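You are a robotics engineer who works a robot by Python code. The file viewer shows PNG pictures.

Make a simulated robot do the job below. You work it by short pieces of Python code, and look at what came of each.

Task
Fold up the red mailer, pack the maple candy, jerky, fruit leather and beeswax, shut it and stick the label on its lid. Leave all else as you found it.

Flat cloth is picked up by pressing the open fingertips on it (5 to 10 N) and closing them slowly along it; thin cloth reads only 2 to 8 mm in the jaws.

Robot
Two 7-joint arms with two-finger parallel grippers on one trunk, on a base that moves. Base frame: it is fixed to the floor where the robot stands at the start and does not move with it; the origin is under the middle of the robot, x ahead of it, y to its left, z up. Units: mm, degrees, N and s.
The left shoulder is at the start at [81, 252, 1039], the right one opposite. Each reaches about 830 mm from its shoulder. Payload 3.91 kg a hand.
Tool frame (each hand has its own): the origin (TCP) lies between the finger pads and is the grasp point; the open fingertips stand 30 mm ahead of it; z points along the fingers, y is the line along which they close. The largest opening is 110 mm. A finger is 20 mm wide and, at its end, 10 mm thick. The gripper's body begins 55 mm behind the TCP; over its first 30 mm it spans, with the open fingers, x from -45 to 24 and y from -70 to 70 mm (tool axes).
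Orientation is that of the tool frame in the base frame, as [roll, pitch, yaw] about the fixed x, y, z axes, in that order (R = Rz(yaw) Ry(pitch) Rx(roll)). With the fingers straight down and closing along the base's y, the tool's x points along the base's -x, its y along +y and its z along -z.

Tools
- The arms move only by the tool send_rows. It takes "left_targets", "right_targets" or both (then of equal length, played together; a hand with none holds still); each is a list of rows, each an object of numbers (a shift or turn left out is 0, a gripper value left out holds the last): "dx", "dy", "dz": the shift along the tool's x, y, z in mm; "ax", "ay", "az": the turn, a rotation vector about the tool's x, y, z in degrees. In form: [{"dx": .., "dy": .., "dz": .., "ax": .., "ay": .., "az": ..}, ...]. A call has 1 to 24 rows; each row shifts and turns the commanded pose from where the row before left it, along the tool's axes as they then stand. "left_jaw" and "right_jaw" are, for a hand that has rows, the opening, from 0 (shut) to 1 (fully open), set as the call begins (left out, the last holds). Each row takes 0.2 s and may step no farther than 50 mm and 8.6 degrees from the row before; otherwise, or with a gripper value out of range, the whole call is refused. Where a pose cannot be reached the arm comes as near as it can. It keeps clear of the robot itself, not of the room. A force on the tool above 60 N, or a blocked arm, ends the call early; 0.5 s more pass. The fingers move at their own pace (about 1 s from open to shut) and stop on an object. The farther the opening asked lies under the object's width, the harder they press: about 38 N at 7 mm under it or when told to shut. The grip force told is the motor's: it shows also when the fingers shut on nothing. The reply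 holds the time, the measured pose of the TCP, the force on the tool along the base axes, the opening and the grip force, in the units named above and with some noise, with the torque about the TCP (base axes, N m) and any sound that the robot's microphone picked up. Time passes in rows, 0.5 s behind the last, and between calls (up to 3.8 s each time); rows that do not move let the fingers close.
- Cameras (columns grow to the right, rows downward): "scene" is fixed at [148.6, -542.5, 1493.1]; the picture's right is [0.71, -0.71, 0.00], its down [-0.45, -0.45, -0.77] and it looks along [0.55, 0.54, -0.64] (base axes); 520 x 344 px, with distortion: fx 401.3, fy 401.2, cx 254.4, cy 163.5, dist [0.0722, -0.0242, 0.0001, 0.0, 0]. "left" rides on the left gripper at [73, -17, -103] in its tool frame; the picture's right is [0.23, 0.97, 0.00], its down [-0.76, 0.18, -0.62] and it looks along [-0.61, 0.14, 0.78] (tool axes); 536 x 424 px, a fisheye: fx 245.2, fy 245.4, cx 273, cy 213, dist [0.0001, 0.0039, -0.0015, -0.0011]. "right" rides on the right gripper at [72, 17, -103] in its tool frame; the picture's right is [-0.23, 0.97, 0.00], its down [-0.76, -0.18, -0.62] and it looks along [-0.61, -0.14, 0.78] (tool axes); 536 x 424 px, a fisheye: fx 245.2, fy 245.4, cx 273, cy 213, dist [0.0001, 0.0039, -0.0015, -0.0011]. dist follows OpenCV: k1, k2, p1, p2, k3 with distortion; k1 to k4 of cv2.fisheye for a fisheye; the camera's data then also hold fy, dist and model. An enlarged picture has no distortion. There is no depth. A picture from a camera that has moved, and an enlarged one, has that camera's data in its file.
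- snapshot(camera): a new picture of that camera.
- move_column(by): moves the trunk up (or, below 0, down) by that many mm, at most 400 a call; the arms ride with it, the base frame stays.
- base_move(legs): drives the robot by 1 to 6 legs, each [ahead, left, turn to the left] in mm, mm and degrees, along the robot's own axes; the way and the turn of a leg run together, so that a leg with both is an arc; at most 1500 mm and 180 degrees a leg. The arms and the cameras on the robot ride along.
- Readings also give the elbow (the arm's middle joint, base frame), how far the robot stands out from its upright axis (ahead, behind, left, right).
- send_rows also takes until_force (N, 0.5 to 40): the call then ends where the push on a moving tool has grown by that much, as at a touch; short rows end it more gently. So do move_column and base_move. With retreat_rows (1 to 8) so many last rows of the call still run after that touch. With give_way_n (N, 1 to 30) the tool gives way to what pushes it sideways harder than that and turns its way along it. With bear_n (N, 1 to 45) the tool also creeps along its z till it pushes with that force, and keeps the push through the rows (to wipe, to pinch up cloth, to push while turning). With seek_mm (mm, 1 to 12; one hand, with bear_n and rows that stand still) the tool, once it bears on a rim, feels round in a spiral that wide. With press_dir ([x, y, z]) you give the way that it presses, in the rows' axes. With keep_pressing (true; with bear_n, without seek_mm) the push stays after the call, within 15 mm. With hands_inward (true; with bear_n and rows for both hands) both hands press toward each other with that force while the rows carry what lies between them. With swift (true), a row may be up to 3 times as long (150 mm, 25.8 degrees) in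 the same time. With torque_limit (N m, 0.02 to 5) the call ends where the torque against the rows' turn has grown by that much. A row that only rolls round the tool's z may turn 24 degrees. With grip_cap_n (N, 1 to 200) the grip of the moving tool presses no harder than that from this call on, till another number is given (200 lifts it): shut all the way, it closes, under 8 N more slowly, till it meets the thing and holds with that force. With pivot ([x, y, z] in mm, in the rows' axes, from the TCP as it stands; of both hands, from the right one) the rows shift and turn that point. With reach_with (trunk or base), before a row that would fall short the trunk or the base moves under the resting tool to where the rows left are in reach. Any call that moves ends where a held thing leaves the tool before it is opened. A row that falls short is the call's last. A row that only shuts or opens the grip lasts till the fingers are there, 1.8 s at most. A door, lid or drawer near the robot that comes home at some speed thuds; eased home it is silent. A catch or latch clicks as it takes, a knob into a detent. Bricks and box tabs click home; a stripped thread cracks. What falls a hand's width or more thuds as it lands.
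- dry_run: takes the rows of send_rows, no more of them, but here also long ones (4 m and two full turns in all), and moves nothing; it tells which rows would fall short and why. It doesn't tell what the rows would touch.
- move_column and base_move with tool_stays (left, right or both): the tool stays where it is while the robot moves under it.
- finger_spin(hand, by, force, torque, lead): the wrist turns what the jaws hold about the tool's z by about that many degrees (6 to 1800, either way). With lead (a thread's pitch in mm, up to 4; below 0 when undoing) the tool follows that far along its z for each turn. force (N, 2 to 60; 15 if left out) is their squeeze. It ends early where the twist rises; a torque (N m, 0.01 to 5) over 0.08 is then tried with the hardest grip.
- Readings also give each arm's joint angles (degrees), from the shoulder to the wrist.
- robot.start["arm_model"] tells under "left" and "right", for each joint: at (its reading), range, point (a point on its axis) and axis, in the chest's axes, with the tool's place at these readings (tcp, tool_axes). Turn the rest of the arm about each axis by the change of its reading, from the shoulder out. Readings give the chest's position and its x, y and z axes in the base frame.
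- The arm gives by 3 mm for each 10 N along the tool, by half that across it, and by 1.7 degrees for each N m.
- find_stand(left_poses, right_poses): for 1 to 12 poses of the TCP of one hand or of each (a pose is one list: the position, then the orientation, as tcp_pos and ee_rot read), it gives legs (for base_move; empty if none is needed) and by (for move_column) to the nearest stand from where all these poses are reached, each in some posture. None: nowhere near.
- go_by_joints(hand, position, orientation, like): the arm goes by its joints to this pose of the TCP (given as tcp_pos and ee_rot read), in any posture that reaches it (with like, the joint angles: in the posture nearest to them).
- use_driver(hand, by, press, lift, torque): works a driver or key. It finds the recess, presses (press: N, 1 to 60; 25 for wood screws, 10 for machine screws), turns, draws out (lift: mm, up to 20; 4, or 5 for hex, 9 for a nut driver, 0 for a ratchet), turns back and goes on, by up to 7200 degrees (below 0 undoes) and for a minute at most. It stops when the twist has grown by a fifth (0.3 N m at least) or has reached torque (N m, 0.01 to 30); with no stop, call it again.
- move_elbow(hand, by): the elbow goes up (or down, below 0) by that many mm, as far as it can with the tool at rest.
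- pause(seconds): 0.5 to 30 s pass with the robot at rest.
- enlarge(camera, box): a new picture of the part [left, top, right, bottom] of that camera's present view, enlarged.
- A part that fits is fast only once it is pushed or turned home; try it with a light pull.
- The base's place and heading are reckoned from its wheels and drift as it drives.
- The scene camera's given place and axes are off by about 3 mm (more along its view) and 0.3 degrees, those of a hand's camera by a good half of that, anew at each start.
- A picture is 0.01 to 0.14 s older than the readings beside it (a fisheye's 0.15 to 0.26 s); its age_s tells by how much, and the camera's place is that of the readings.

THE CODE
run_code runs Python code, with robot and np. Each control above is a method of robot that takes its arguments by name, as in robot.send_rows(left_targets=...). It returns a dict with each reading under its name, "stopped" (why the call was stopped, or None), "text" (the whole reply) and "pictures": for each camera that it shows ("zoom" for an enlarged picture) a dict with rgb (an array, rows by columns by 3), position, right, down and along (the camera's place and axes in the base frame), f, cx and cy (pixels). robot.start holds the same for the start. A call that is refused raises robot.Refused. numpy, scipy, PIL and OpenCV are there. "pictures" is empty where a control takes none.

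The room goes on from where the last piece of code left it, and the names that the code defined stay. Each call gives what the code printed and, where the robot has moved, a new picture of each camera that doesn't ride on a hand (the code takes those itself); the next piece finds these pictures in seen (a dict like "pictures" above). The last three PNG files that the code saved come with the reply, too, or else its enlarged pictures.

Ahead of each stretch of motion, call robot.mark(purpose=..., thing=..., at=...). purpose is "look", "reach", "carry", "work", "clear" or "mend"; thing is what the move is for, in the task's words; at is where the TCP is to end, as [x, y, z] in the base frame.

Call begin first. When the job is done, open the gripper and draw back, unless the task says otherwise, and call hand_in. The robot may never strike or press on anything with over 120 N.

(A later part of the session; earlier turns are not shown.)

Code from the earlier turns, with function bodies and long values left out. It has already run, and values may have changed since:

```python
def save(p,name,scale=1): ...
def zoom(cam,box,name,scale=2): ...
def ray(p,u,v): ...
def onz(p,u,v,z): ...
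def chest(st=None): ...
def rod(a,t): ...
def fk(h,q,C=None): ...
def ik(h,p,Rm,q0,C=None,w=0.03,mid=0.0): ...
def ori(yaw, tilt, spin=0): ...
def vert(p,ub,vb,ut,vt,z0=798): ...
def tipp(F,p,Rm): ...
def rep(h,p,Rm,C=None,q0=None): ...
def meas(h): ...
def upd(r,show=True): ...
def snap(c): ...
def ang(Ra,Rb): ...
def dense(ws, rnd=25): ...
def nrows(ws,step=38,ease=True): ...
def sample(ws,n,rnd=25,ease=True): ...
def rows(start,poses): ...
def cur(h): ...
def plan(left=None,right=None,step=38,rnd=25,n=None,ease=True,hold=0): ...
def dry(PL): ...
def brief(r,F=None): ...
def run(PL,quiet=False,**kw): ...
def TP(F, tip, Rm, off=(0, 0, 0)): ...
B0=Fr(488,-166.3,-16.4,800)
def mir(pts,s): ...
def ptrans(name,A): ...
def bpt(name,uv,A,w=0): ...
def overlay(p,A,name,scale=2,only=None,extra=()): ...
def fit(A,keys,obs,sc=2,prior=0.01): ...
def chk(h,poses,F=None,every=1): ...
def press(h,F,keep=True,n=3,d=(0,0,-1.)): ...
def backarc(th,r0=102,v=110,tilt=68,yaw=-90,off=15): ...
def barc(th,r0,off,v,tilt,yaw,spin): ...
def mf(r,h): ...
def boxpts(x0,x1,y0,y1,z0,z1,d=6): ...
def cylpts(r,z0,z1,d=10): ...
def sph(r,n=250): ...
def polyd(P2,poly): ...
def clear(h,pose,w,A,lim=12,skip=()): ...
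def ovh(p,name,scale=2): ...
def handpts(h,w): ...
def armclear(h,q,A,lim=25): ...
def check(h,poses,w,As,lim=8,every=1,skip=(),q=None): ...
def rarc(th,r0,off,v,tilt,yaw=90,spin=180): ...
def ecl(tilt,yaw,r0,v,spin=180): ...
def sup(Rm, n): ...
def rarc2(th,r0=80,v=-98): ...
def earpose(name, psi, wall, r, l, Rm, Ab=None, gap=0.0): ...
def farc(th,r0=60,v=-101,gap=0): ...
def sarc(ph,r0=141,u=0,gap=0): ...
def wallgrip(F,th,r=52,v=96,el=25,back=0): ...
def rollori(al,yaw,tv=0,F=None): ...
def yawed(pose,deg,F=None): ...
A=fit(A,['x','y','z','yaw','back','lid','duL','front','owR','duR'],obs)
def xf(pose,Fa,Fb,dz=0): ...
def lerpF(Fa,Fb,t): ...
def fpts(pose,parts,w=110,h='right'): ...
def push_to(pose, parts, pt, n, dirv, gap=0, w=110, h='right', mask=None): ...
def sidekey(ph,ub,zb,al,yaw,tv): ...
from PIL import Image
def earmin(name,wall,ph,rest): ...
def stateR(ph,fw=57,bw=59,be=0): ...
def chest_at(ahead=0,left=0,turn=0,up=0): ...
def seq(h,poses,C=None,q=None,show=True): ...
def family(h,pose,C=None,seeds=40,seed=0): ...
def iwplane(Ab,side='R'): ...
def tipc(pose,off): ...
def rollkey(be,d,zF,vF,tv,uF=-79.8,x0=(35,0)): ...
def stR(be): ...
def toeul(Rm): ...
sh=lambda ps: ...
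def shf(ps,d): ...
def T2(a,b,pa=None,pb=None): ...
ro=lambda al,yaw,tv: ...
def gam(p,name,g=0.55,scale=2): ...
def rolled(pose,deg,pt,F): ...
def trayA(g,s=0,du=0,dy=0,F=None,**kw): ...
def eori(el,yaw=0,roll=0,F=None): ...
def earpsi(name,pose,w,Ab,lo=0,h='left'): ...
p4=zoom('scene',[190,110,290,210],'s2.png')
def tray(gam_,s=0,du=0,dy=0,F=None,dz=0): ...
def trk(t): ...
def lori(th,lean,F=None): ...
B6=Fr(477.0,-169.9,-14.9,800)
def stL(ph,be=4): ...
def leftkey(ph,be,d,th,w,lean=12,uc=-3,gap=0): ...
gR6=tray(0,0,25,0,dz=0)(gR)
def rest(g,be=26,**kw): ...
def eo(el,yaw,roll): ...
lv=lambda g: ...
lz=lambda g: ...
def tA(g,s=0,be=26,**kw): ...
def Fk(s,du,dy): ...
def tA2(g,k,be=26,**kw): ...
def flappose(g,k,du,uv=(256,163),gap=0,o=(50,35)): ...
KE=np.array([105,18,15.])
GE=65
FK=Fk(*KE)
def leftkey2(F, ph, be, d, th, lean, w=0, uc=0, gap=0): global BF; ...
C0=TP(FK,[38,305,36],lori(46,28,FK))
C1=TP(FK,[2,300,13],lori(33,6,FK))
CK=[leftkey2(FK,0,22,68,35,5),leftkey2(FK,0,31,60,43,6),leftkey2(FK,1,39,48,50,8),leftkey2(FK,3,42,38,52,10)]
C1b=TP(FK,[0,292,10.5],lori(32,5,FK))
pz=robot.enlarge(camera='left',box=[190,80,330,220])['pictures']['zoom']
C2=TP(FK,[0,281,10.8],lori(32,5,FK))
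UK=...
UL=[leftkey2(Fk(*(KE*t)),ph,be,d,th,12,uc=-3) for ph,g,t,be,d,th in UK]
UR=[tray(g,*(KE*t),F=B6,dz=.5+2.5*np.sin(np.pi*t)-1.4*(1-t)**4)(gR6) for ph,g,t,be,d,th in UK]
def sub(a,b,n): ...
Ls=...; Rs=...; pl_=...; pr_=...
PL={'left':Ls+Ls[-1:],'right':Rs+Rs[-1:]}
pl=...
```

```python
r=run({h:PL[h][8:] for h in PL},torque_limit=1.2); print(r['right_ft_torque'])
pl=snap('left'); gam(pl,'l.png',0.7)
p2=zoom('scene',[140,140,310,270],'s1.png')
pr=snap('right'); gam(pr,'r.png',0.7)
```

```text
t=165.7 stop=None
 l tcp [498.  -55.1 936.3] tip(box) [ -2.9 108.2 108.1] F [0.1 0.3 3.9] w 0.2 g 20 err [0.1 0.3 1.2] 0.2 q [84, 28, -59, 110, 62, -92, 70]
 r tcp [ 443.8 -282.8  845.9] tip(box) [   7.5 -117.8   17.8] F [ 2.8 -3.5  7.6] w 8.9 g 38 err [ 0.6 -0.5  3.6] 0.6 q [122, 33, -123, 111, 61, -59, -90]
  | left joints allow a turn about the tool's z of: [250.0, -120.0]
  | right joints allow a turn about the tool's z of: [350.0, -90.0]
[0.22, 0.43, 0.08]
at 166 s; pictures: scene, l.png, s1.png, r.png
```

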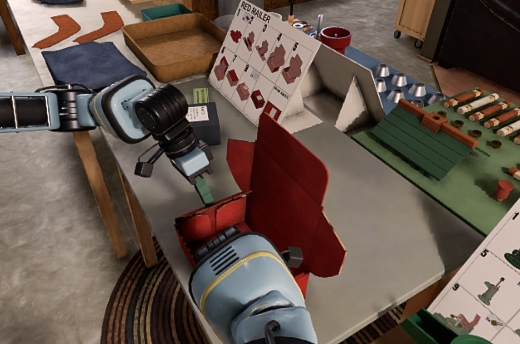

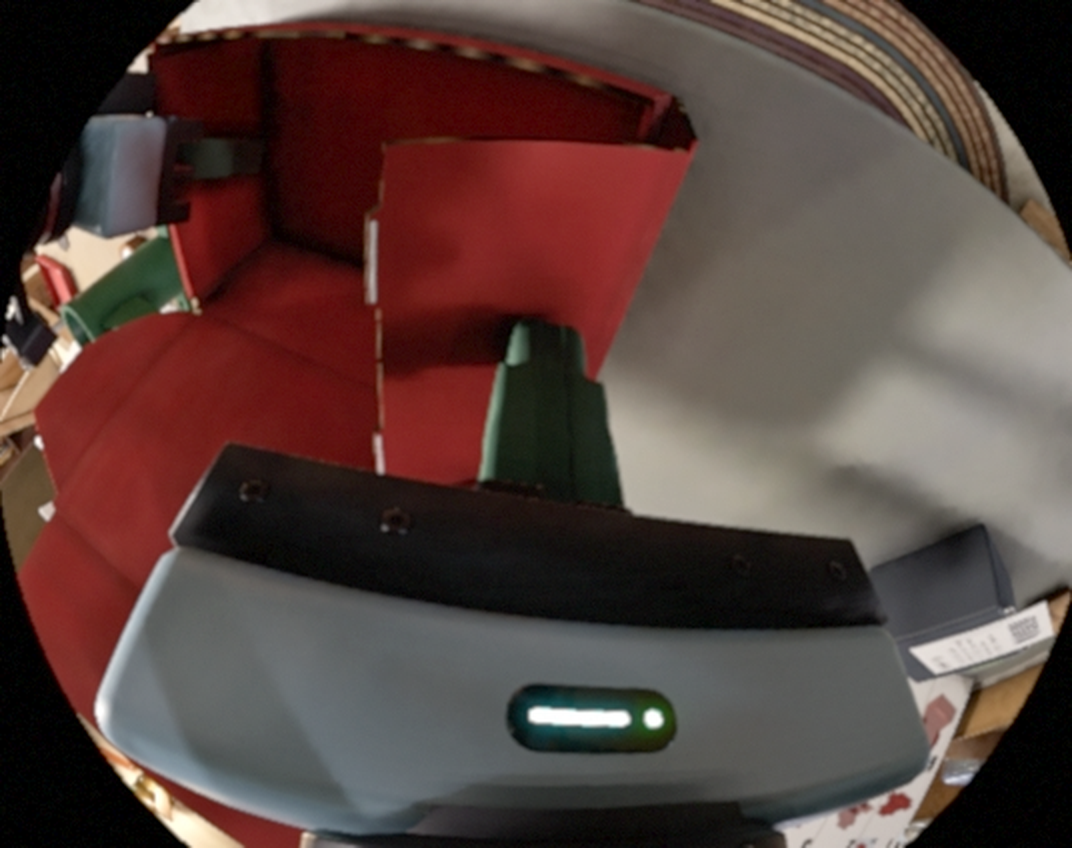

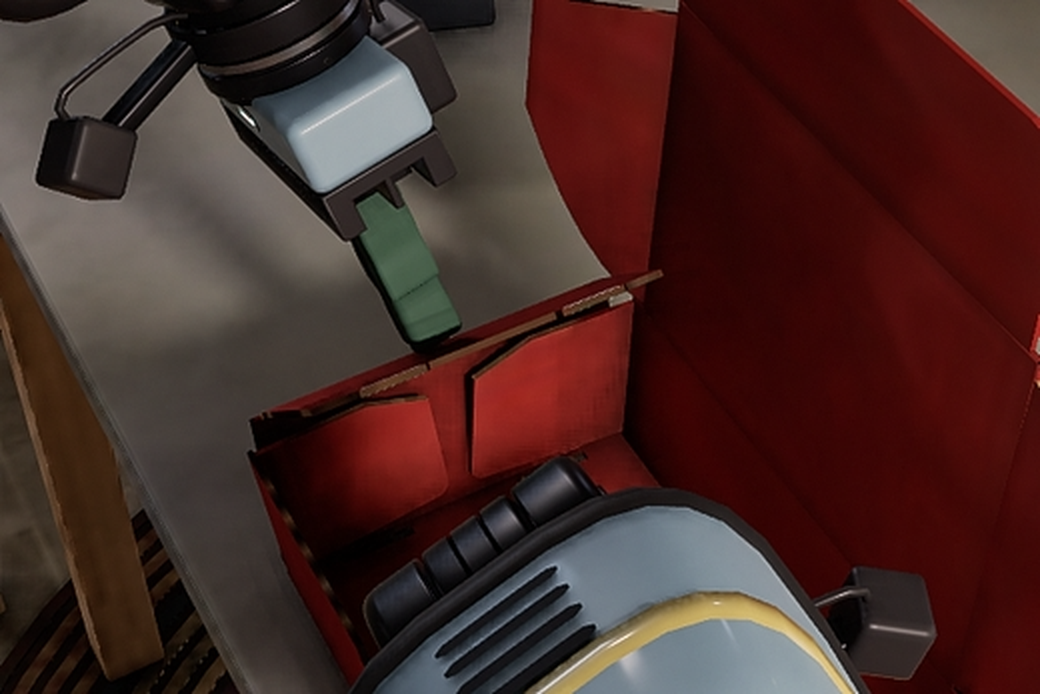

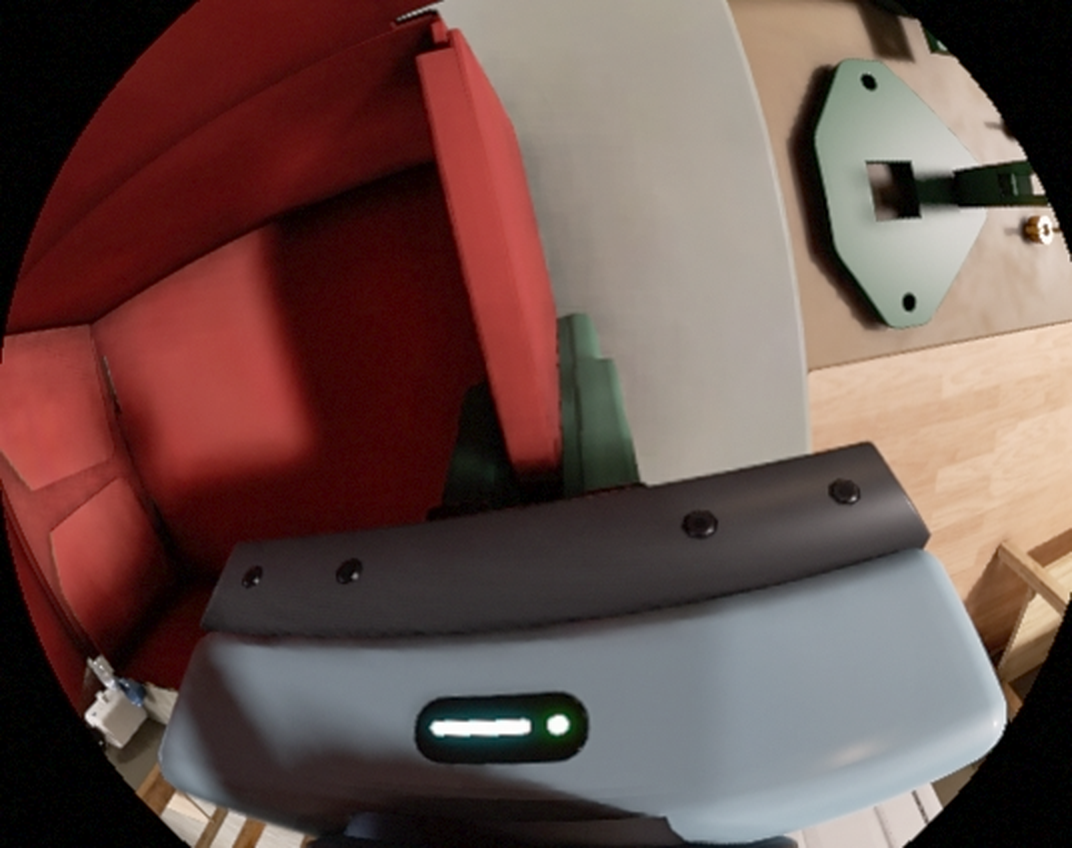

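```python
Ab=dict(A,owL=80,spL=30,iwL=30,beL=88,feL=88,back=84,front=83,duL=12)
obs=[(p2,'beL',(137,187),(473,378)),(p2,'beL',(152,115.5),(631,302)),(p2,'base',(77,117),(623,433)),(p2,'base',(-24,111.5),(413,529)),(p2,'base',(56,111.5),(587,454)),
(p2,'iwL',(70.5,280),(661,274)),(p2,'iwL',(-70.5,280),(305,410)),(p2,'owL',(-77,197.5),(251,421)),(p2,'feL',(-137,187),(425,398)),(p2,'front',(-155,115.5),(250,453)),(p2,'lid',(304,-107.5),(1033,355)),(p2,'duL',(218,178),(527,103))]
Af=fit(Ab,['x','y','yaw','beL','feL','back','front','owL','iwL','duL','lid'],obs); print(B6.l(np.array([Af['x'],Af['y'],800])))
obs=[(pl,'iwL',(-70.5,280),(385,146)),(pl,'owL',(-77,197.5),(694,141)),(pl,'front',(-155,115.5),(655,103)),(pl,'iwL',(-56,283),(368,215)),(pl,'iwL',(-24,283),(367,302)),(pl,'iwL',(24,283),(376,435)),(pl,'base',(77,-110),(270,240)),(pl,'lid',(156,-107.5),(196,312))]
Ag=fit(Af,['x','y','owL','iwL','front'],obs); print(B6.l(np.array([Ag['x'],Ag['y'],800])))
for X in(Af,Ag): print('spine outer',B6.l(bpt('owL',(0,197.5),X,-2.7)).round(1))
```

```text
{'x': 477.0, 'y': -171.4, 'yaw': -14.6, 'beL': 88.4, 'feL': 88.8, 'back': 85.4, 'front': 85.1, 'owL': 81.7, 'iwL': 27.0, 'duL': 16.8, 'lid': -1.3} res [0.4 0.5 2.4 0.2 1.6 1.3 2.6 0.7 0.4 0.8 3.4 0.8]
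[ 0.38119811 -1.44375094  0.        ]
{'x': 481.7, 'y': -176.7, 'owL': 80.5, 'iwL': 25.9, 'front': 86.1} res [0.7 1.5 3.7 2.2 3.8 1.6 3.5 2.1]
[ 6.24702674 -5.36528403  0.        ]
spine outer [ -0.3 131.6  79.8]
spine outer [  5.5 129.3  79.5]
at 166 s; pictures: none, as the robot has not moved
```

```python
A.update(back=85.4,front=85,beL=89,feL=89,duL=18,lid=-1)
def stL2(be): return dict(A,owL=89,spL=be/2,iwL=be/2)
RL=[TP(B6,[-3,107,107],lori(14,12)),TP(B6,[-3,106,104],lori(11,12)),TP(B6,[-3,106,100],lori(8,12)),TP(B6,[-3,107,94],lori(5,12)),TP(B6,[-3,108,88],lori(3,12)),TP(B6,[-3,108,84],lori(2,12))]
check('left',RL[-1:],44,stL2(88),lim=15)
robot.mark(purpose='work',thing='left inner wall of the red mailer',at=RL[-1][0].round(0).tolist())
r=run({'left':RL},left_jaw=46/110)
pl=snap('left'); gam(pl,'l.png',0.7)
p2=zoom('scene',[140,140,310,270],'s1.png')
```

```text
l 0 [ -3. 108.  84.] q [95, 25, -76, 105, 63, -94, 75]  tip+-owL 7; tip+-spL 8; tip+-iwL 14; tip--iwL 0; fin--iwL 14
t=167.6 stop=None
 l tcp [495.8 -62.6 915.8] tip(box) [ -3.1 107.5  86.5] F [-0.2  0.7  2.9] w 46.5 g 0 err [-0.3 -0.4  2.5] 0.2 q [87, 22, -67, 105, 56, -101, 71]
 r tcp [ 442.9 -281.5  845.6] tip(box) [   6.2 -116.8   17.5] F [-0.3 -2.   7.2] w 8.8 g 38 err [-0.3  0.8  3.3] 0.5 q [122, 33, -123, 111, 61, -59, -90]
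  | left joints allow a turn about the tool's z of: [250.0, -110.0]
at 168 s; pictures: scene, l.png, s1.png
```

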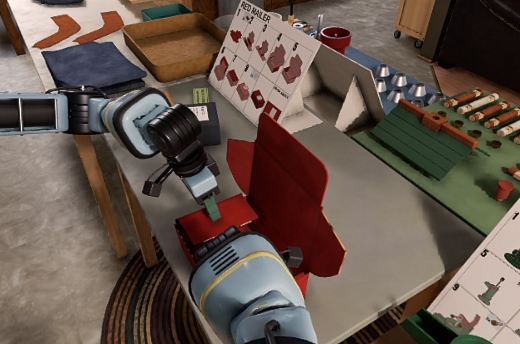

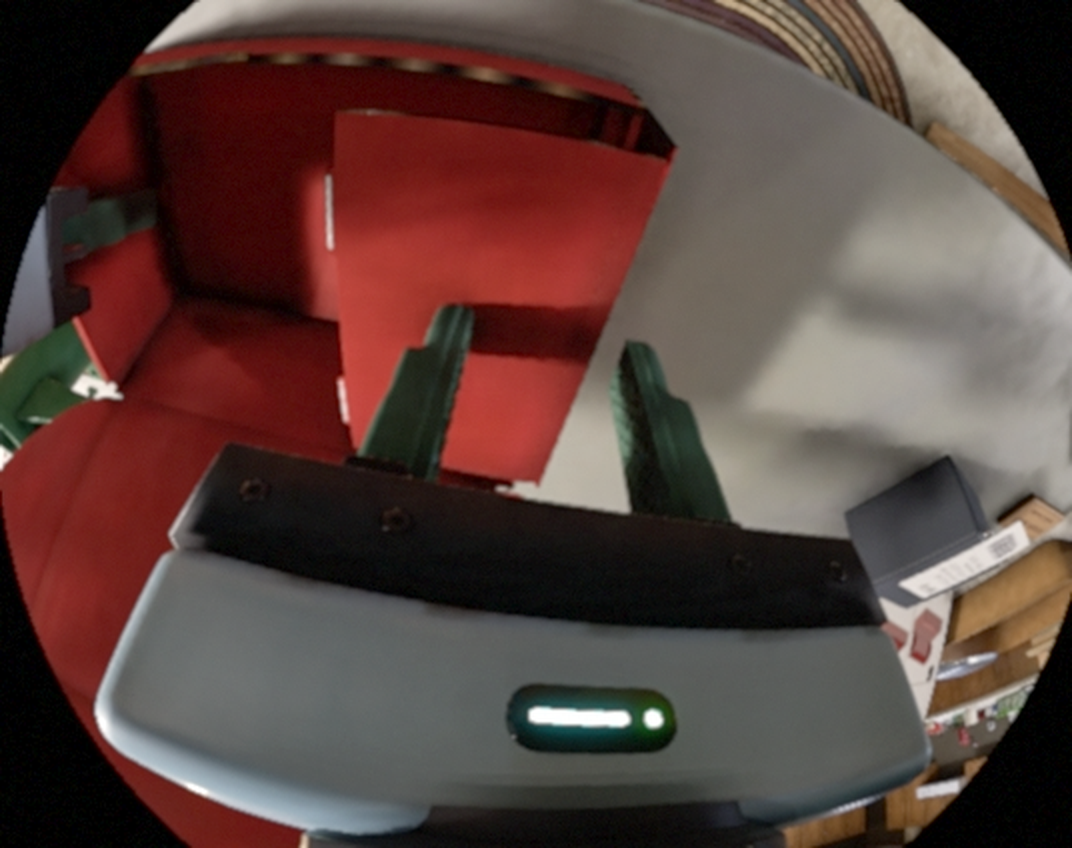

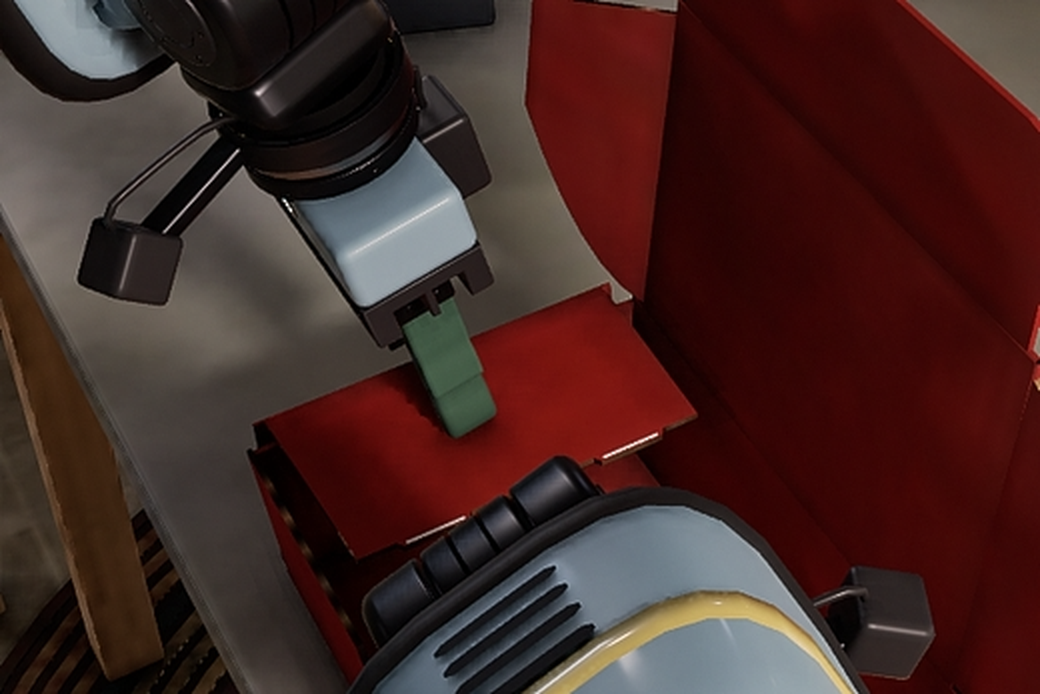

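```python
RL=[TP(B6,[-2,109.5,78],lori(12,13)),TP(B6,[0,100,75],lori(11,15)),TP(B6,[3,100.5,60],lori(5,18)),TP(B6,[5,101,45],lori(0,20))]
check('left',RL,46,[stL2(b) for b in(88,92,115,135)],lim=10)
robot.mark(purpose='work',thing='left inner wall of the red mailer',at=RL[-1][0].round(0).tolist())
r=run(plan(left=RL[:2],step=14,rnd=2),until_force=9)
pl=snap('left'); gam(pl,'l.png',0.7)
p2=zoom('scene',[140,140,310,270],'s1.png')
```

```text
l 0 [ -2. 110.  78.] q [88, 30, -70, 108, 61, -87, 73]  tip+-owL 9; tip--iwL 0
l 1 [ -0. 100.  75.] q [92, 29, -76, 108, 60, -84, 77]  tip+-feL 3; tip+-beL 6; tip+-owL 0; tip+-spL 3; tip+-iwL 9; fin+-owL 8; fin+-spL 7; tip--iwL 0
l 2 [  3. 101.  60.] q [96, 27, -83, 107, 57, -85, 80]  tip+-feL 5; tip+-beL 4; tip+-owL 1; tip+-spL 4; fin+-feL 8; fin+-owL 2; fin+-spL 4; tip--iwL 0; fin--iwL 8
l 3 [  5. 101.  45.] q [99, 24, -90, 106, 54, -85, 83]  tip+-feL 5; tip+-beL 5; tip+-owL 1; fin+-feL 5; fin+-beL 6; fin+-owL 1; fin+-spL 3; fin+-iwL 9; tip--iwL 0; fin--iwL 8
t=169.3 stop=None
 l tcp [496.7 -64.  905.1] tip(box) [ -0.4 101.7  76.7] F [-2.5  0.7  4.1] w 46.5 g 0 err [0.1 1.9 1.7] 0.4 q [83, 26, -64, 108, 54, -92, 71]
 r tcp [ 443.1 -281.3  845.6] tip(box) [   6.3 -116.6   17.5] F [ 0.1 -0.8  5.4] w 8.8 g 38 err [-0.1  1.   3.3] 0.5 q [121, 33, -123, 111, 61, -59, -90]
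  | left joints allow a turn about the tool's z of: [260.0, -130.0]
at 169 s; pictures: scene, l.png, s1.png
```

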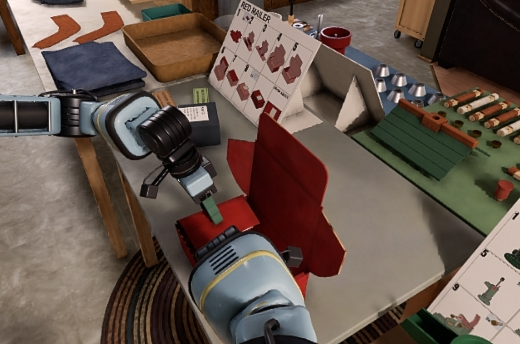

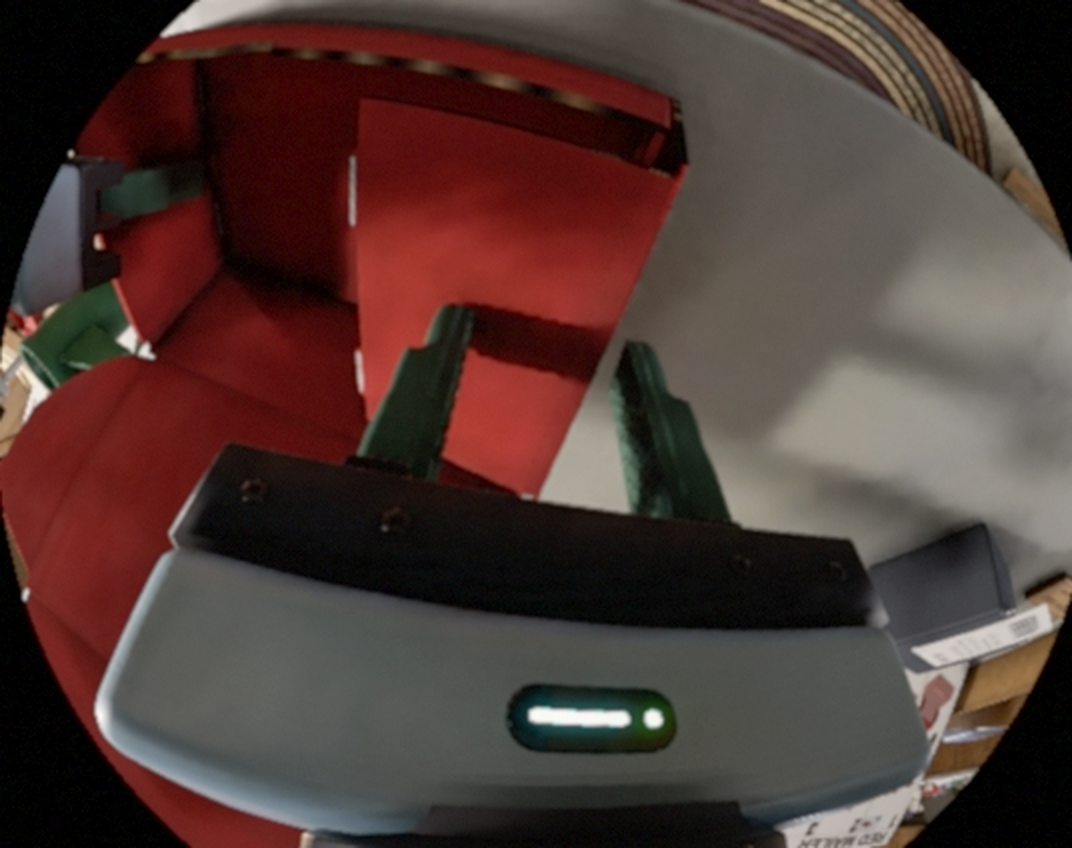

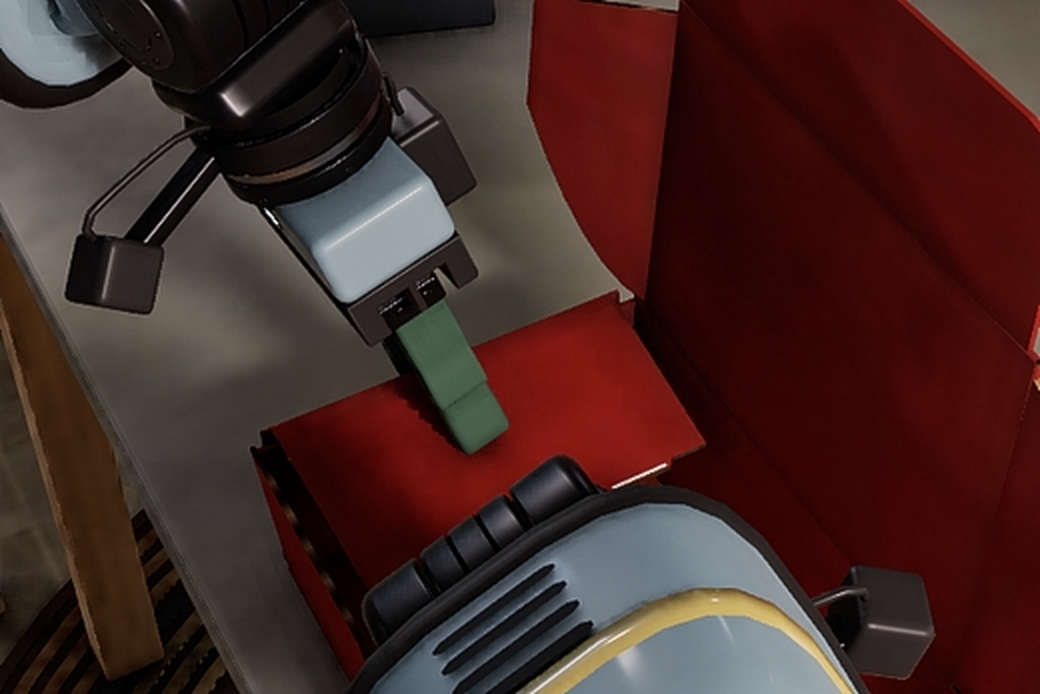

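```python
Rl=lori(0,20)
RL2=[TP(B6,[3,99,60],lori(5,18)),TP(B6,[5,100,45],Rl),TP(B6,[7,106,30],Rl),TP(B6,[8,113,21],Rl)]
robot.mark(purpose='work',thing='left inner wall of the red mailer',at=RL2[-1][0].round(0).tolist())
r=run(plan(left=RL2,step=14,rnd=4),until_force=12)
pl=snap('left'); gam(pl,'l.png',0.7)
p2=zoom('scene',[140,140,310,270],'s1.png')
```

```text
t=172.0 stop=None
 l tcp [503.1 -60.8 849.2] tip(box) [  7.5 112.1  21. ] F [-0.3 -0.7  0.7] w 46.5 g 0 err [-0.8 -0.7  0. ] 0.3 q [81, 24, -73, 105, 42, -93, 72]
 r tcp [ 443.1 -281.3  845.6] tip(box) [   6.3 -116.6   17.5] F [-0.3 -1.3  5. ] w 8.8 g 38 err [-0.1  1.   3.3] 0.5 q [121, 33, -123, 111, 61, -59, -90]
  | left joints allow a turn about the tool's z of: [280.0, -150.0]
at 172 s; pictures: scene, l.png, s1.png
```

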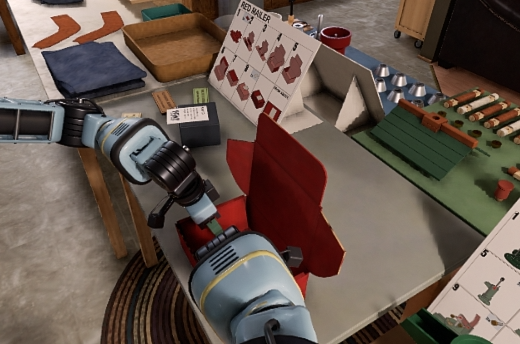

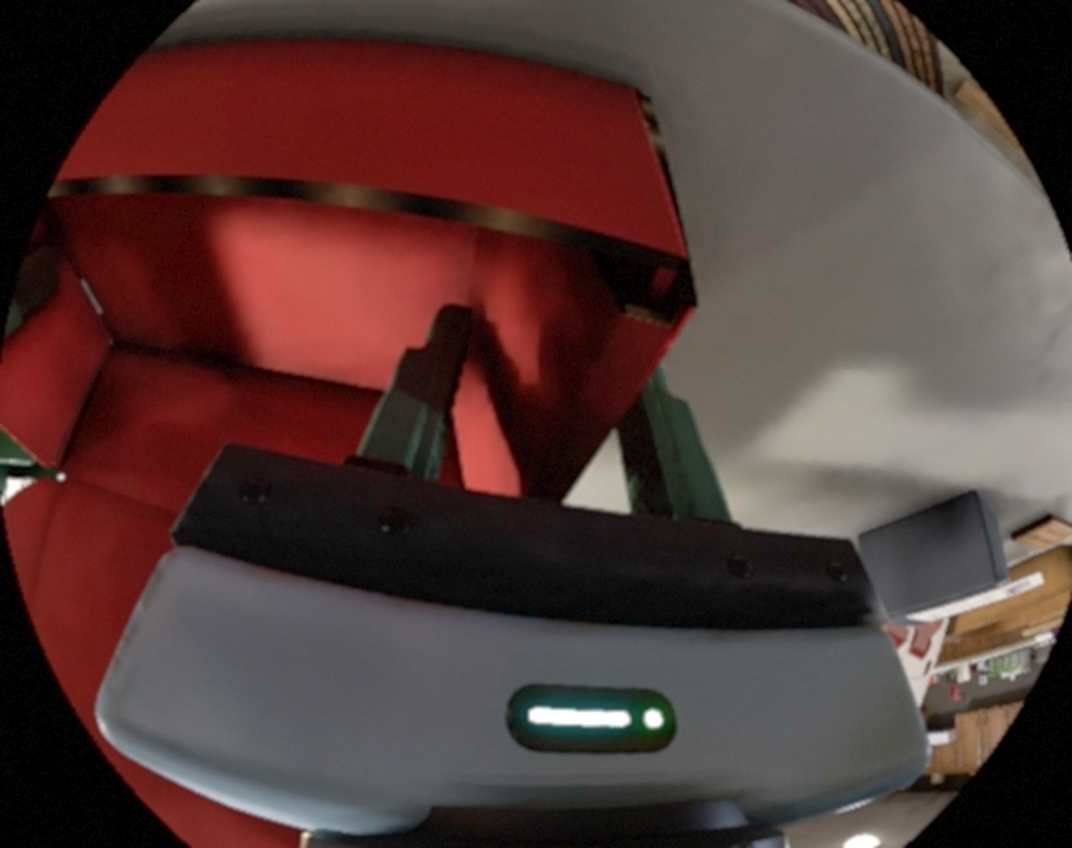

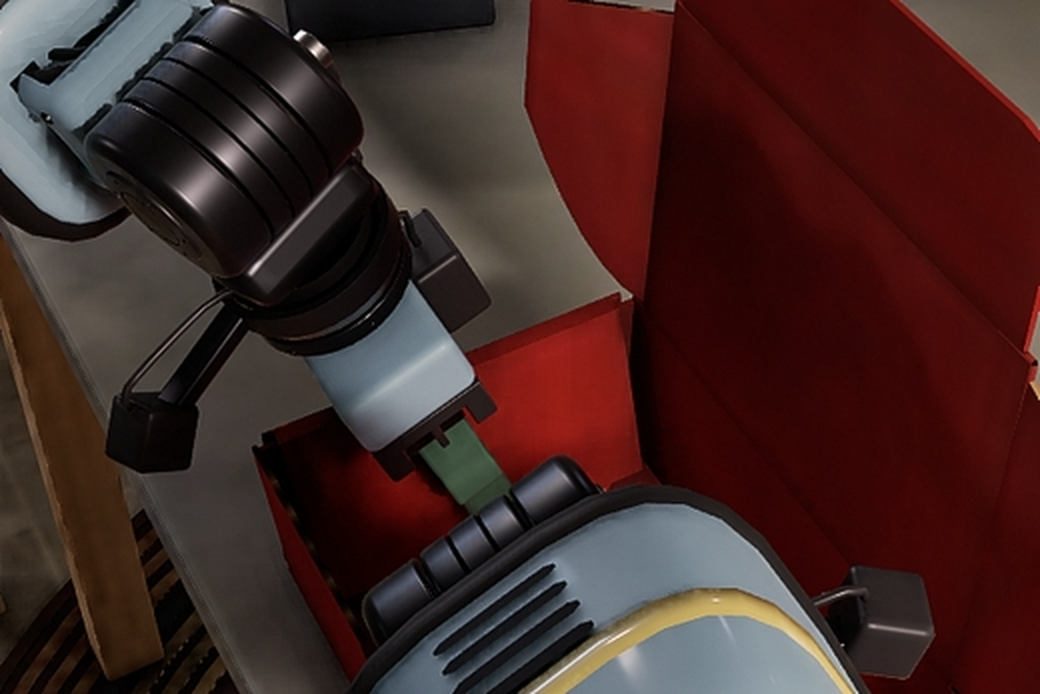

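```python
gl=lambda v,th,dz=0:rolled(TP(B6,[8,v,21+dz],Rl),-th,[0,121,21],B6)
PL={'left':[gl(113,0),gl(113,0),gl(113.5,1.5),gl(114,3),gl(114.5,4),gl(114.5,4),gl(115,2.5),gl(115,1),gl(115.3,0),gl(115.3,0)]}
robot.mark(purpose='work',thing='left inner wall of the red mailer',at=PL['left'][-1][0].round(0).tolist())
r=run(PL,left_jaw=0.0,grip_cap_n=24)
pl=snap('left'); gam(pl,'l.png',0.7)
p2=zoom('scene',[140,140,310,270],'s1.png')
```

```text
t=175.2 stop=None
 l tcp [505.2 -57.9 850.8] tip(box) [  8.8 115.4  22.6] F [-1.8 -0.3  5. ] w 9.1 g 23 err [ 0.7 -0.   1.6] 0.2 q [82, 24, -74, 105, 43, -93, 72]
 r tcp [ 443.5 -279.9  844.1] tip(box) [   6.4 -115.1   16. ] F [0.4 2.5 5. ] w 8.8 g 38 err [0.3 2.4 1.8] 0.5 q [121, 33, -123, 111, 61, -59, -90]
  | left joints allow a turn about the tool's z of: [280.0, -150.0]
at 175 s; pictures: scene, l.png, s1.png
```

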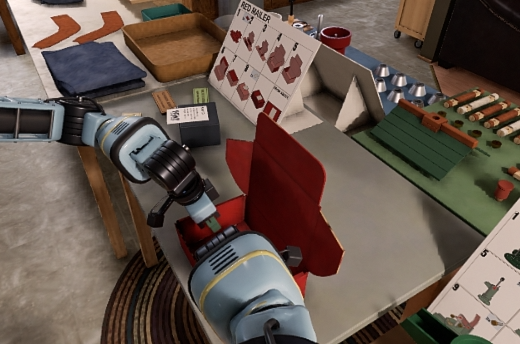

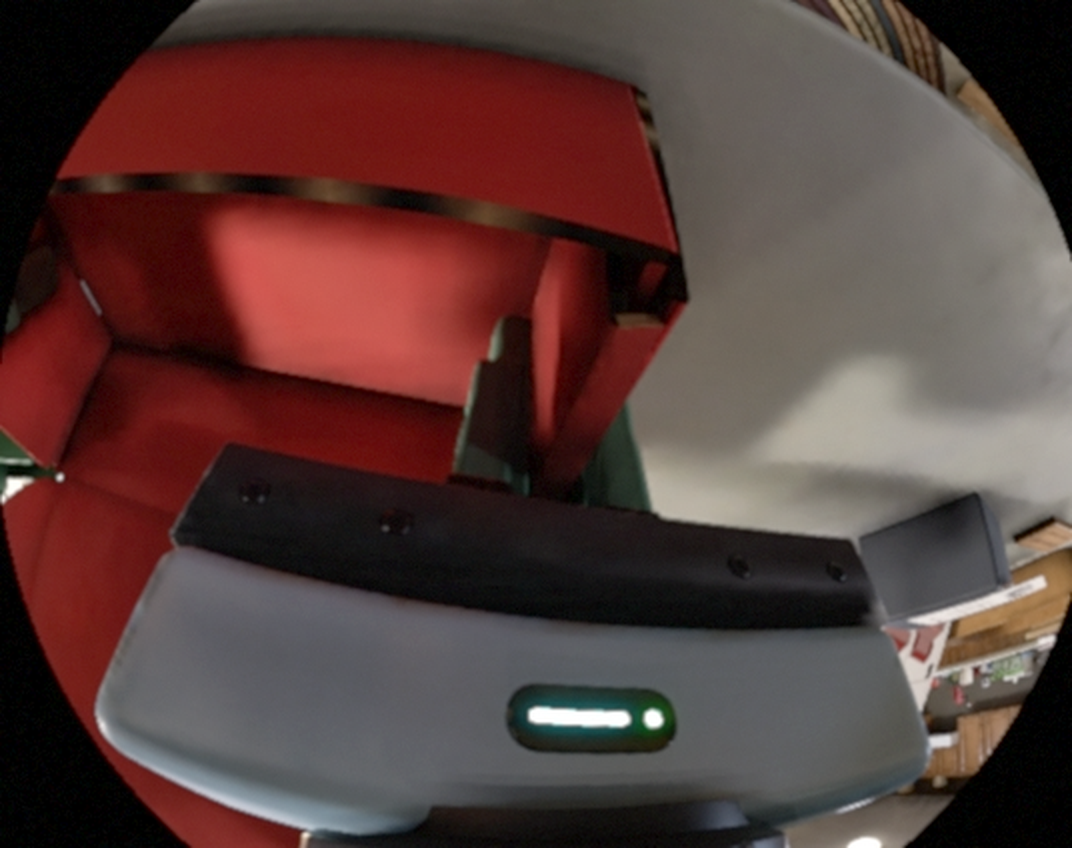

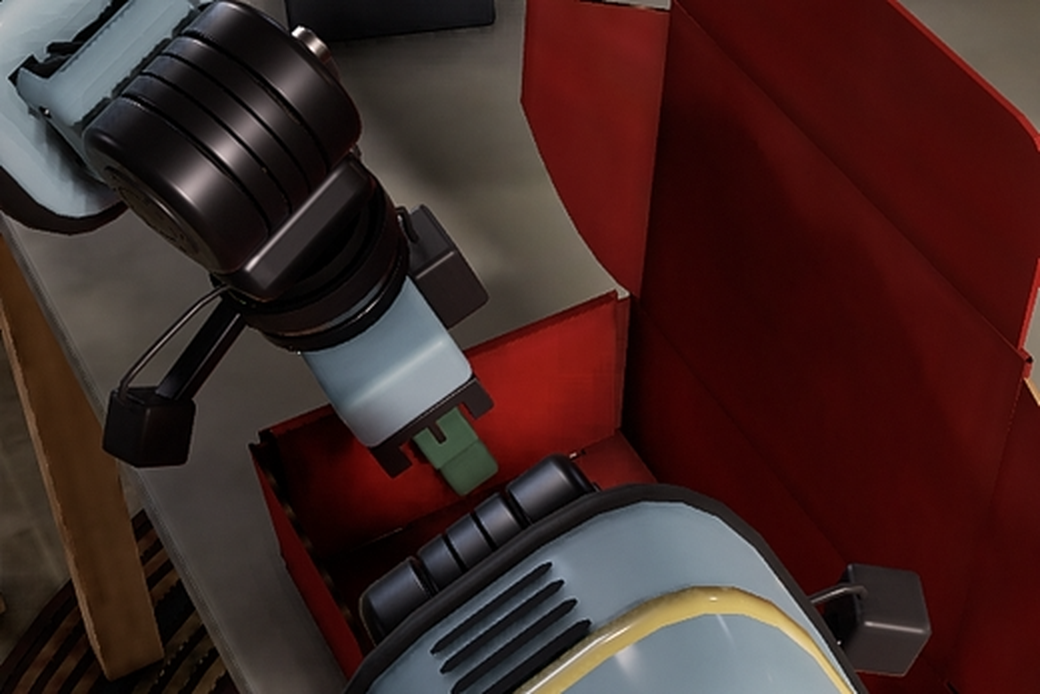

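```python
g1=cur('left')
PL={'left':[g1]+[shf(g1,[0,0,-d]) for d in (2,4,6,8,10,12,13.5)]}
robot.mark(purpose='work',thing='left inner wall of the red mailer',at=PL['left'][-1][0].round(0).tolist())
r=run(PL,left_jaw=0.0,grip_cap_n=12,until_force=26)
pl=snap('left'); gam(pl,'l.png',0.7)
p2=zoom('scene',[140,140,310,270],'s1.png')
```

```text
t=177.1 stop=None
 l tcp [504.6 -57.5 848.5] tip(box) [  8.2 115.6  20.4] F [-4.4  3.  27.5] w 9.2 g 24 err [ 0.1  0.4 12.8] 0.4 q [82, 24, -74, 104, 42, -93, 72]
 r tcp [ 443.4 -279.9  844.1] tip(box) [   6.3 -115.    16. ] F [3.6 2.9 4.3] w 8.8 g 38 err [0.2 2.4 1.8] 0.6 q [121, 33, -123, 111, 61, -59, -90]
  | left joints allow a turn about the tool's z of: [280.0, -150.0]
  | heard: click, click
at 177 s; pictures: scene, l.png, s1.png
```

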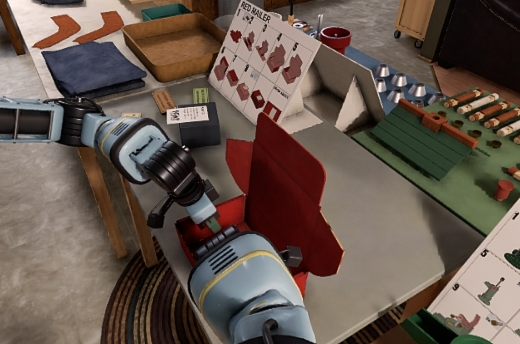

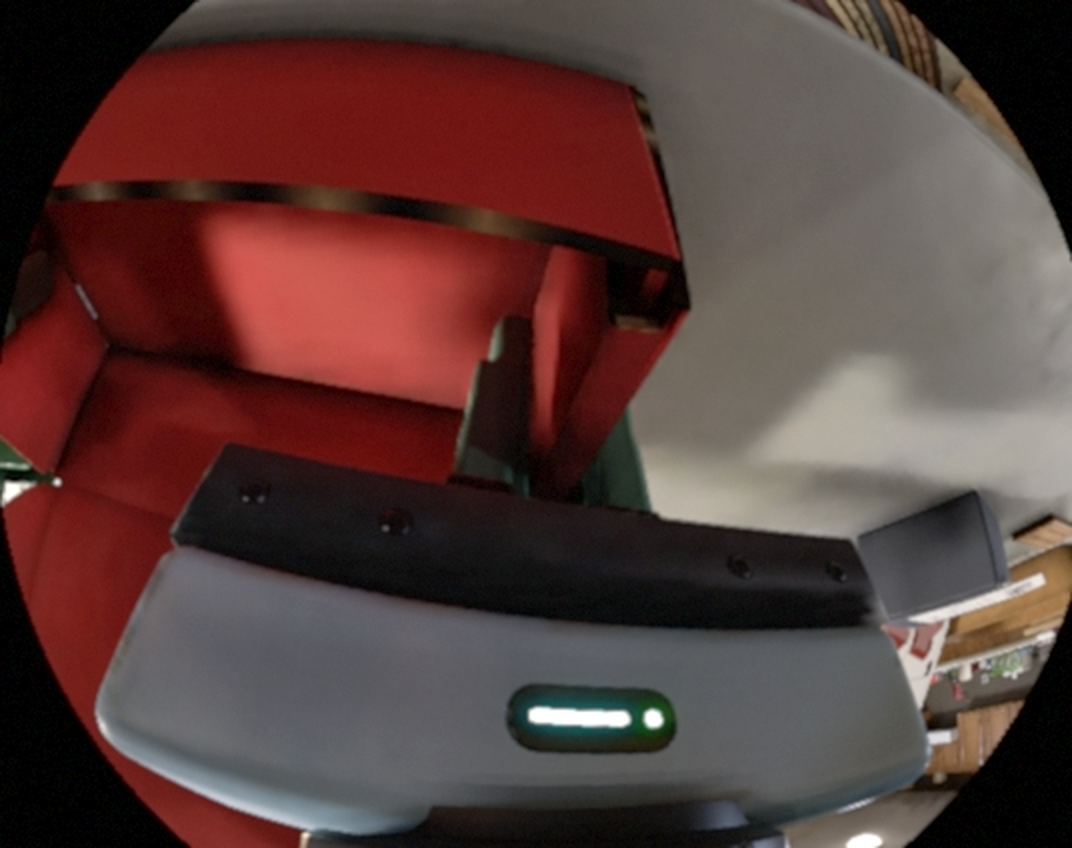

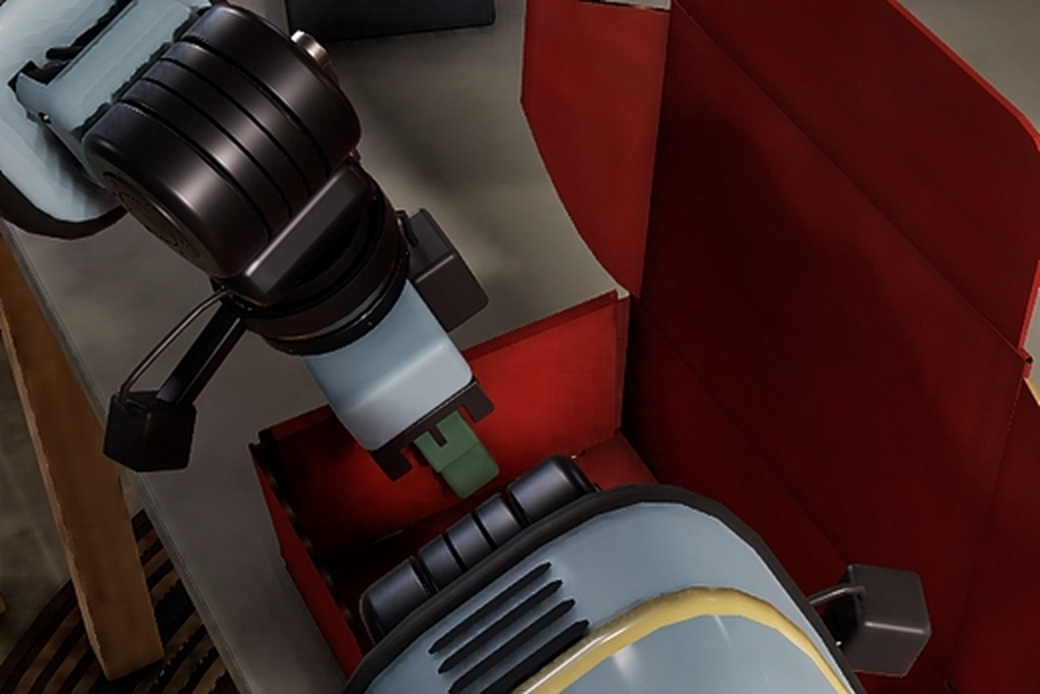

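```python
pg=zoom('scene',[100,70,240,160],'g1.png')
ps_=snap('scene'); save(ps_,'s.png',2)
pw=zoom('scene',[240,120,330,180],'g2.png')
```

```text
at 177 s; pictures: g1.png, s.png, g2.png
```

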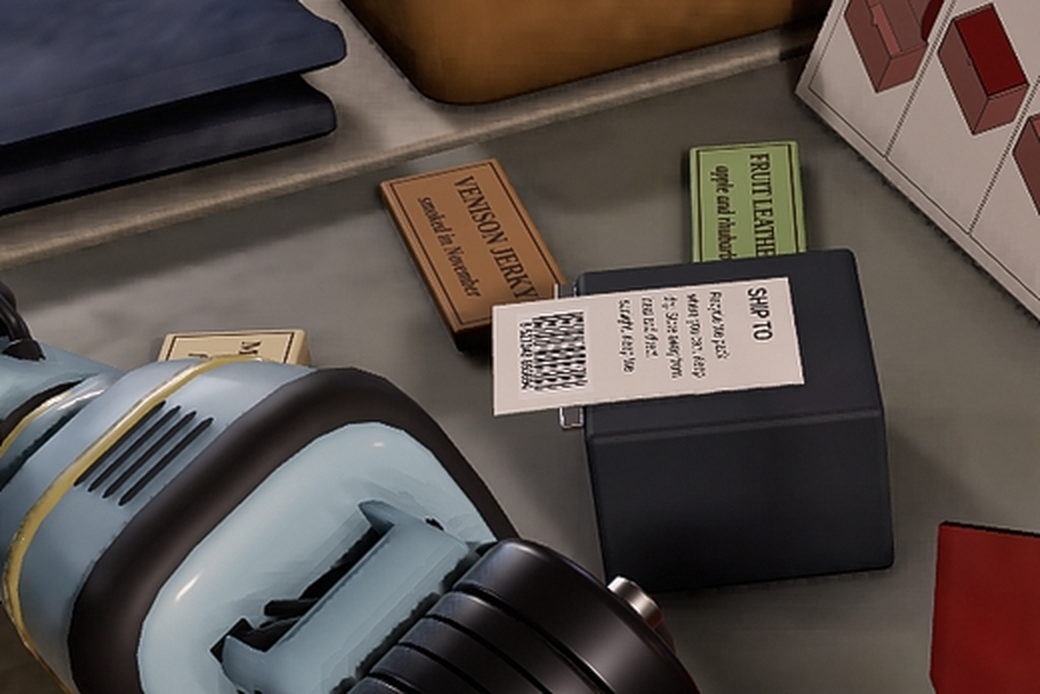

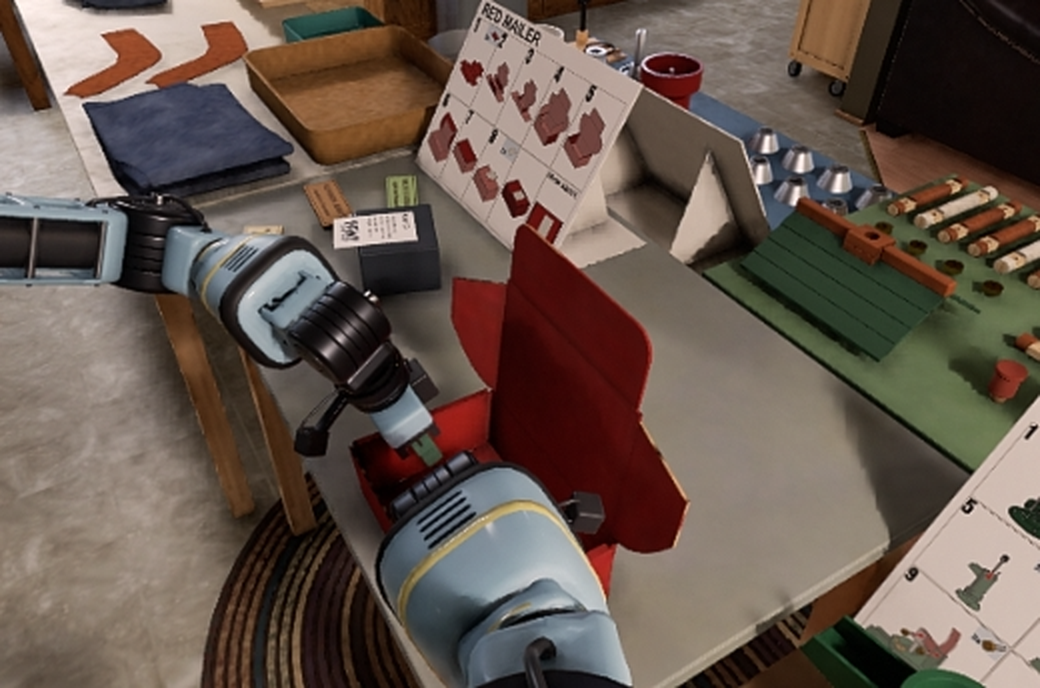

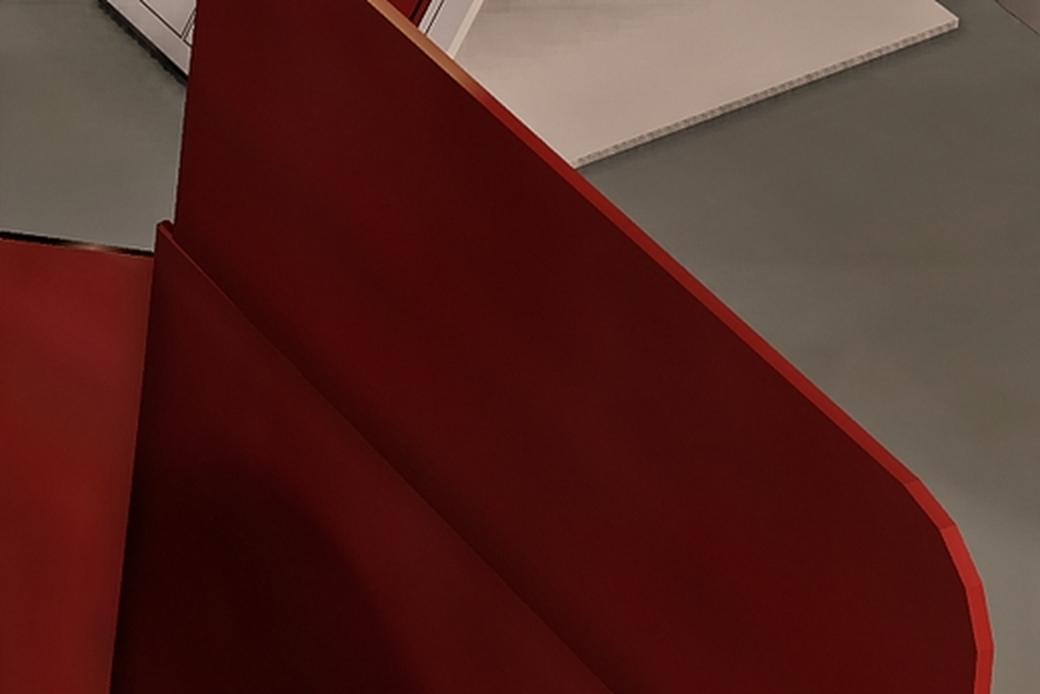

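```python
def oz(p,px,z,F=B0,sc=2): return F.l(onz(p,px[0]/sc-.5,px[1]/sc-.5,z)).round(1)
def hgt(p,top,bot,sc=2):
    Xb=onz(p,bot[0]/sc-.5,bot[1]/sc-.5,800.); d=ray(p,top[0]/sc-.5,top[1]/sc-.5); t=((Xb-p['position'])[:2]@d[:2])/(d[:2]@d[:2]); return (p['position']+d*t)[2]-800
pj=zoom('scene',[140,84,190,120],'g1.png')
pf=zoom('scene',[180,80,230,116],'g2.png')
print('jerky',[oz(pg,x,814).tolist() for x in ((380,182),(495,159),(452,332))],hgt(pg,(452,332),(459,350)))
print('leather',[oz(pg,x,812).tolist() for x in ((690,148),(797,142),(693,262),(806,253))])
print('maple',[oz(pg,x,825).tolist() for x in ((167,333),(304,329))])
print('wax',[oz(p4,x,820).tolist() for x in ((820,222),(930,243),(868,378))],hgt(p4,(868,378),(869,393)))
print('card base',[oz(pg,x,800).tolist() for x in ((797,95),(1040,315))])
print('table left edge',[oz(pg,x,800).tolist() for x in ((0,270),(800,50))])
s0=robot.start['pictures']['scene']; Image.fromarray(s0['rgb'][80:190,100:320]).resize((1100,550),Image.LANCZOS).save('g3.png')
print(B0.l(np.array([1.3,-1.1,800])))
```

```text
jerky [[53.9, 762.9, 14.0], [106.4, 758.1, 14.0], [41.7, 626.3, 14.0]] 9.217217532119548
leather [[189.5, 728.3, 12.0], [235.0, 709.8, 12.0], [152.6, 633.5, 12.0], [198.7, 616.9, 12.0]]
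maple [[-65.7, 664.4, 25.0], [-15.4, 640.3, 25.0]]
wax [[291.4, 306.0, 20.0], [322.7, 272.5, 20.0], [254.6, 212.5, 20.0]] 7.474122297827876
card base [[261.6, 773.0, 0.0], [273.7, 539.9, 0.0]]
table left edge [[-111.1, 793.1, 0.0], [281.6, 815.1, 0.0]]
[-513.54092008   21.06308155    0.        ]
at 177 s; pictures: g1.png, g2.png, g3.png
```

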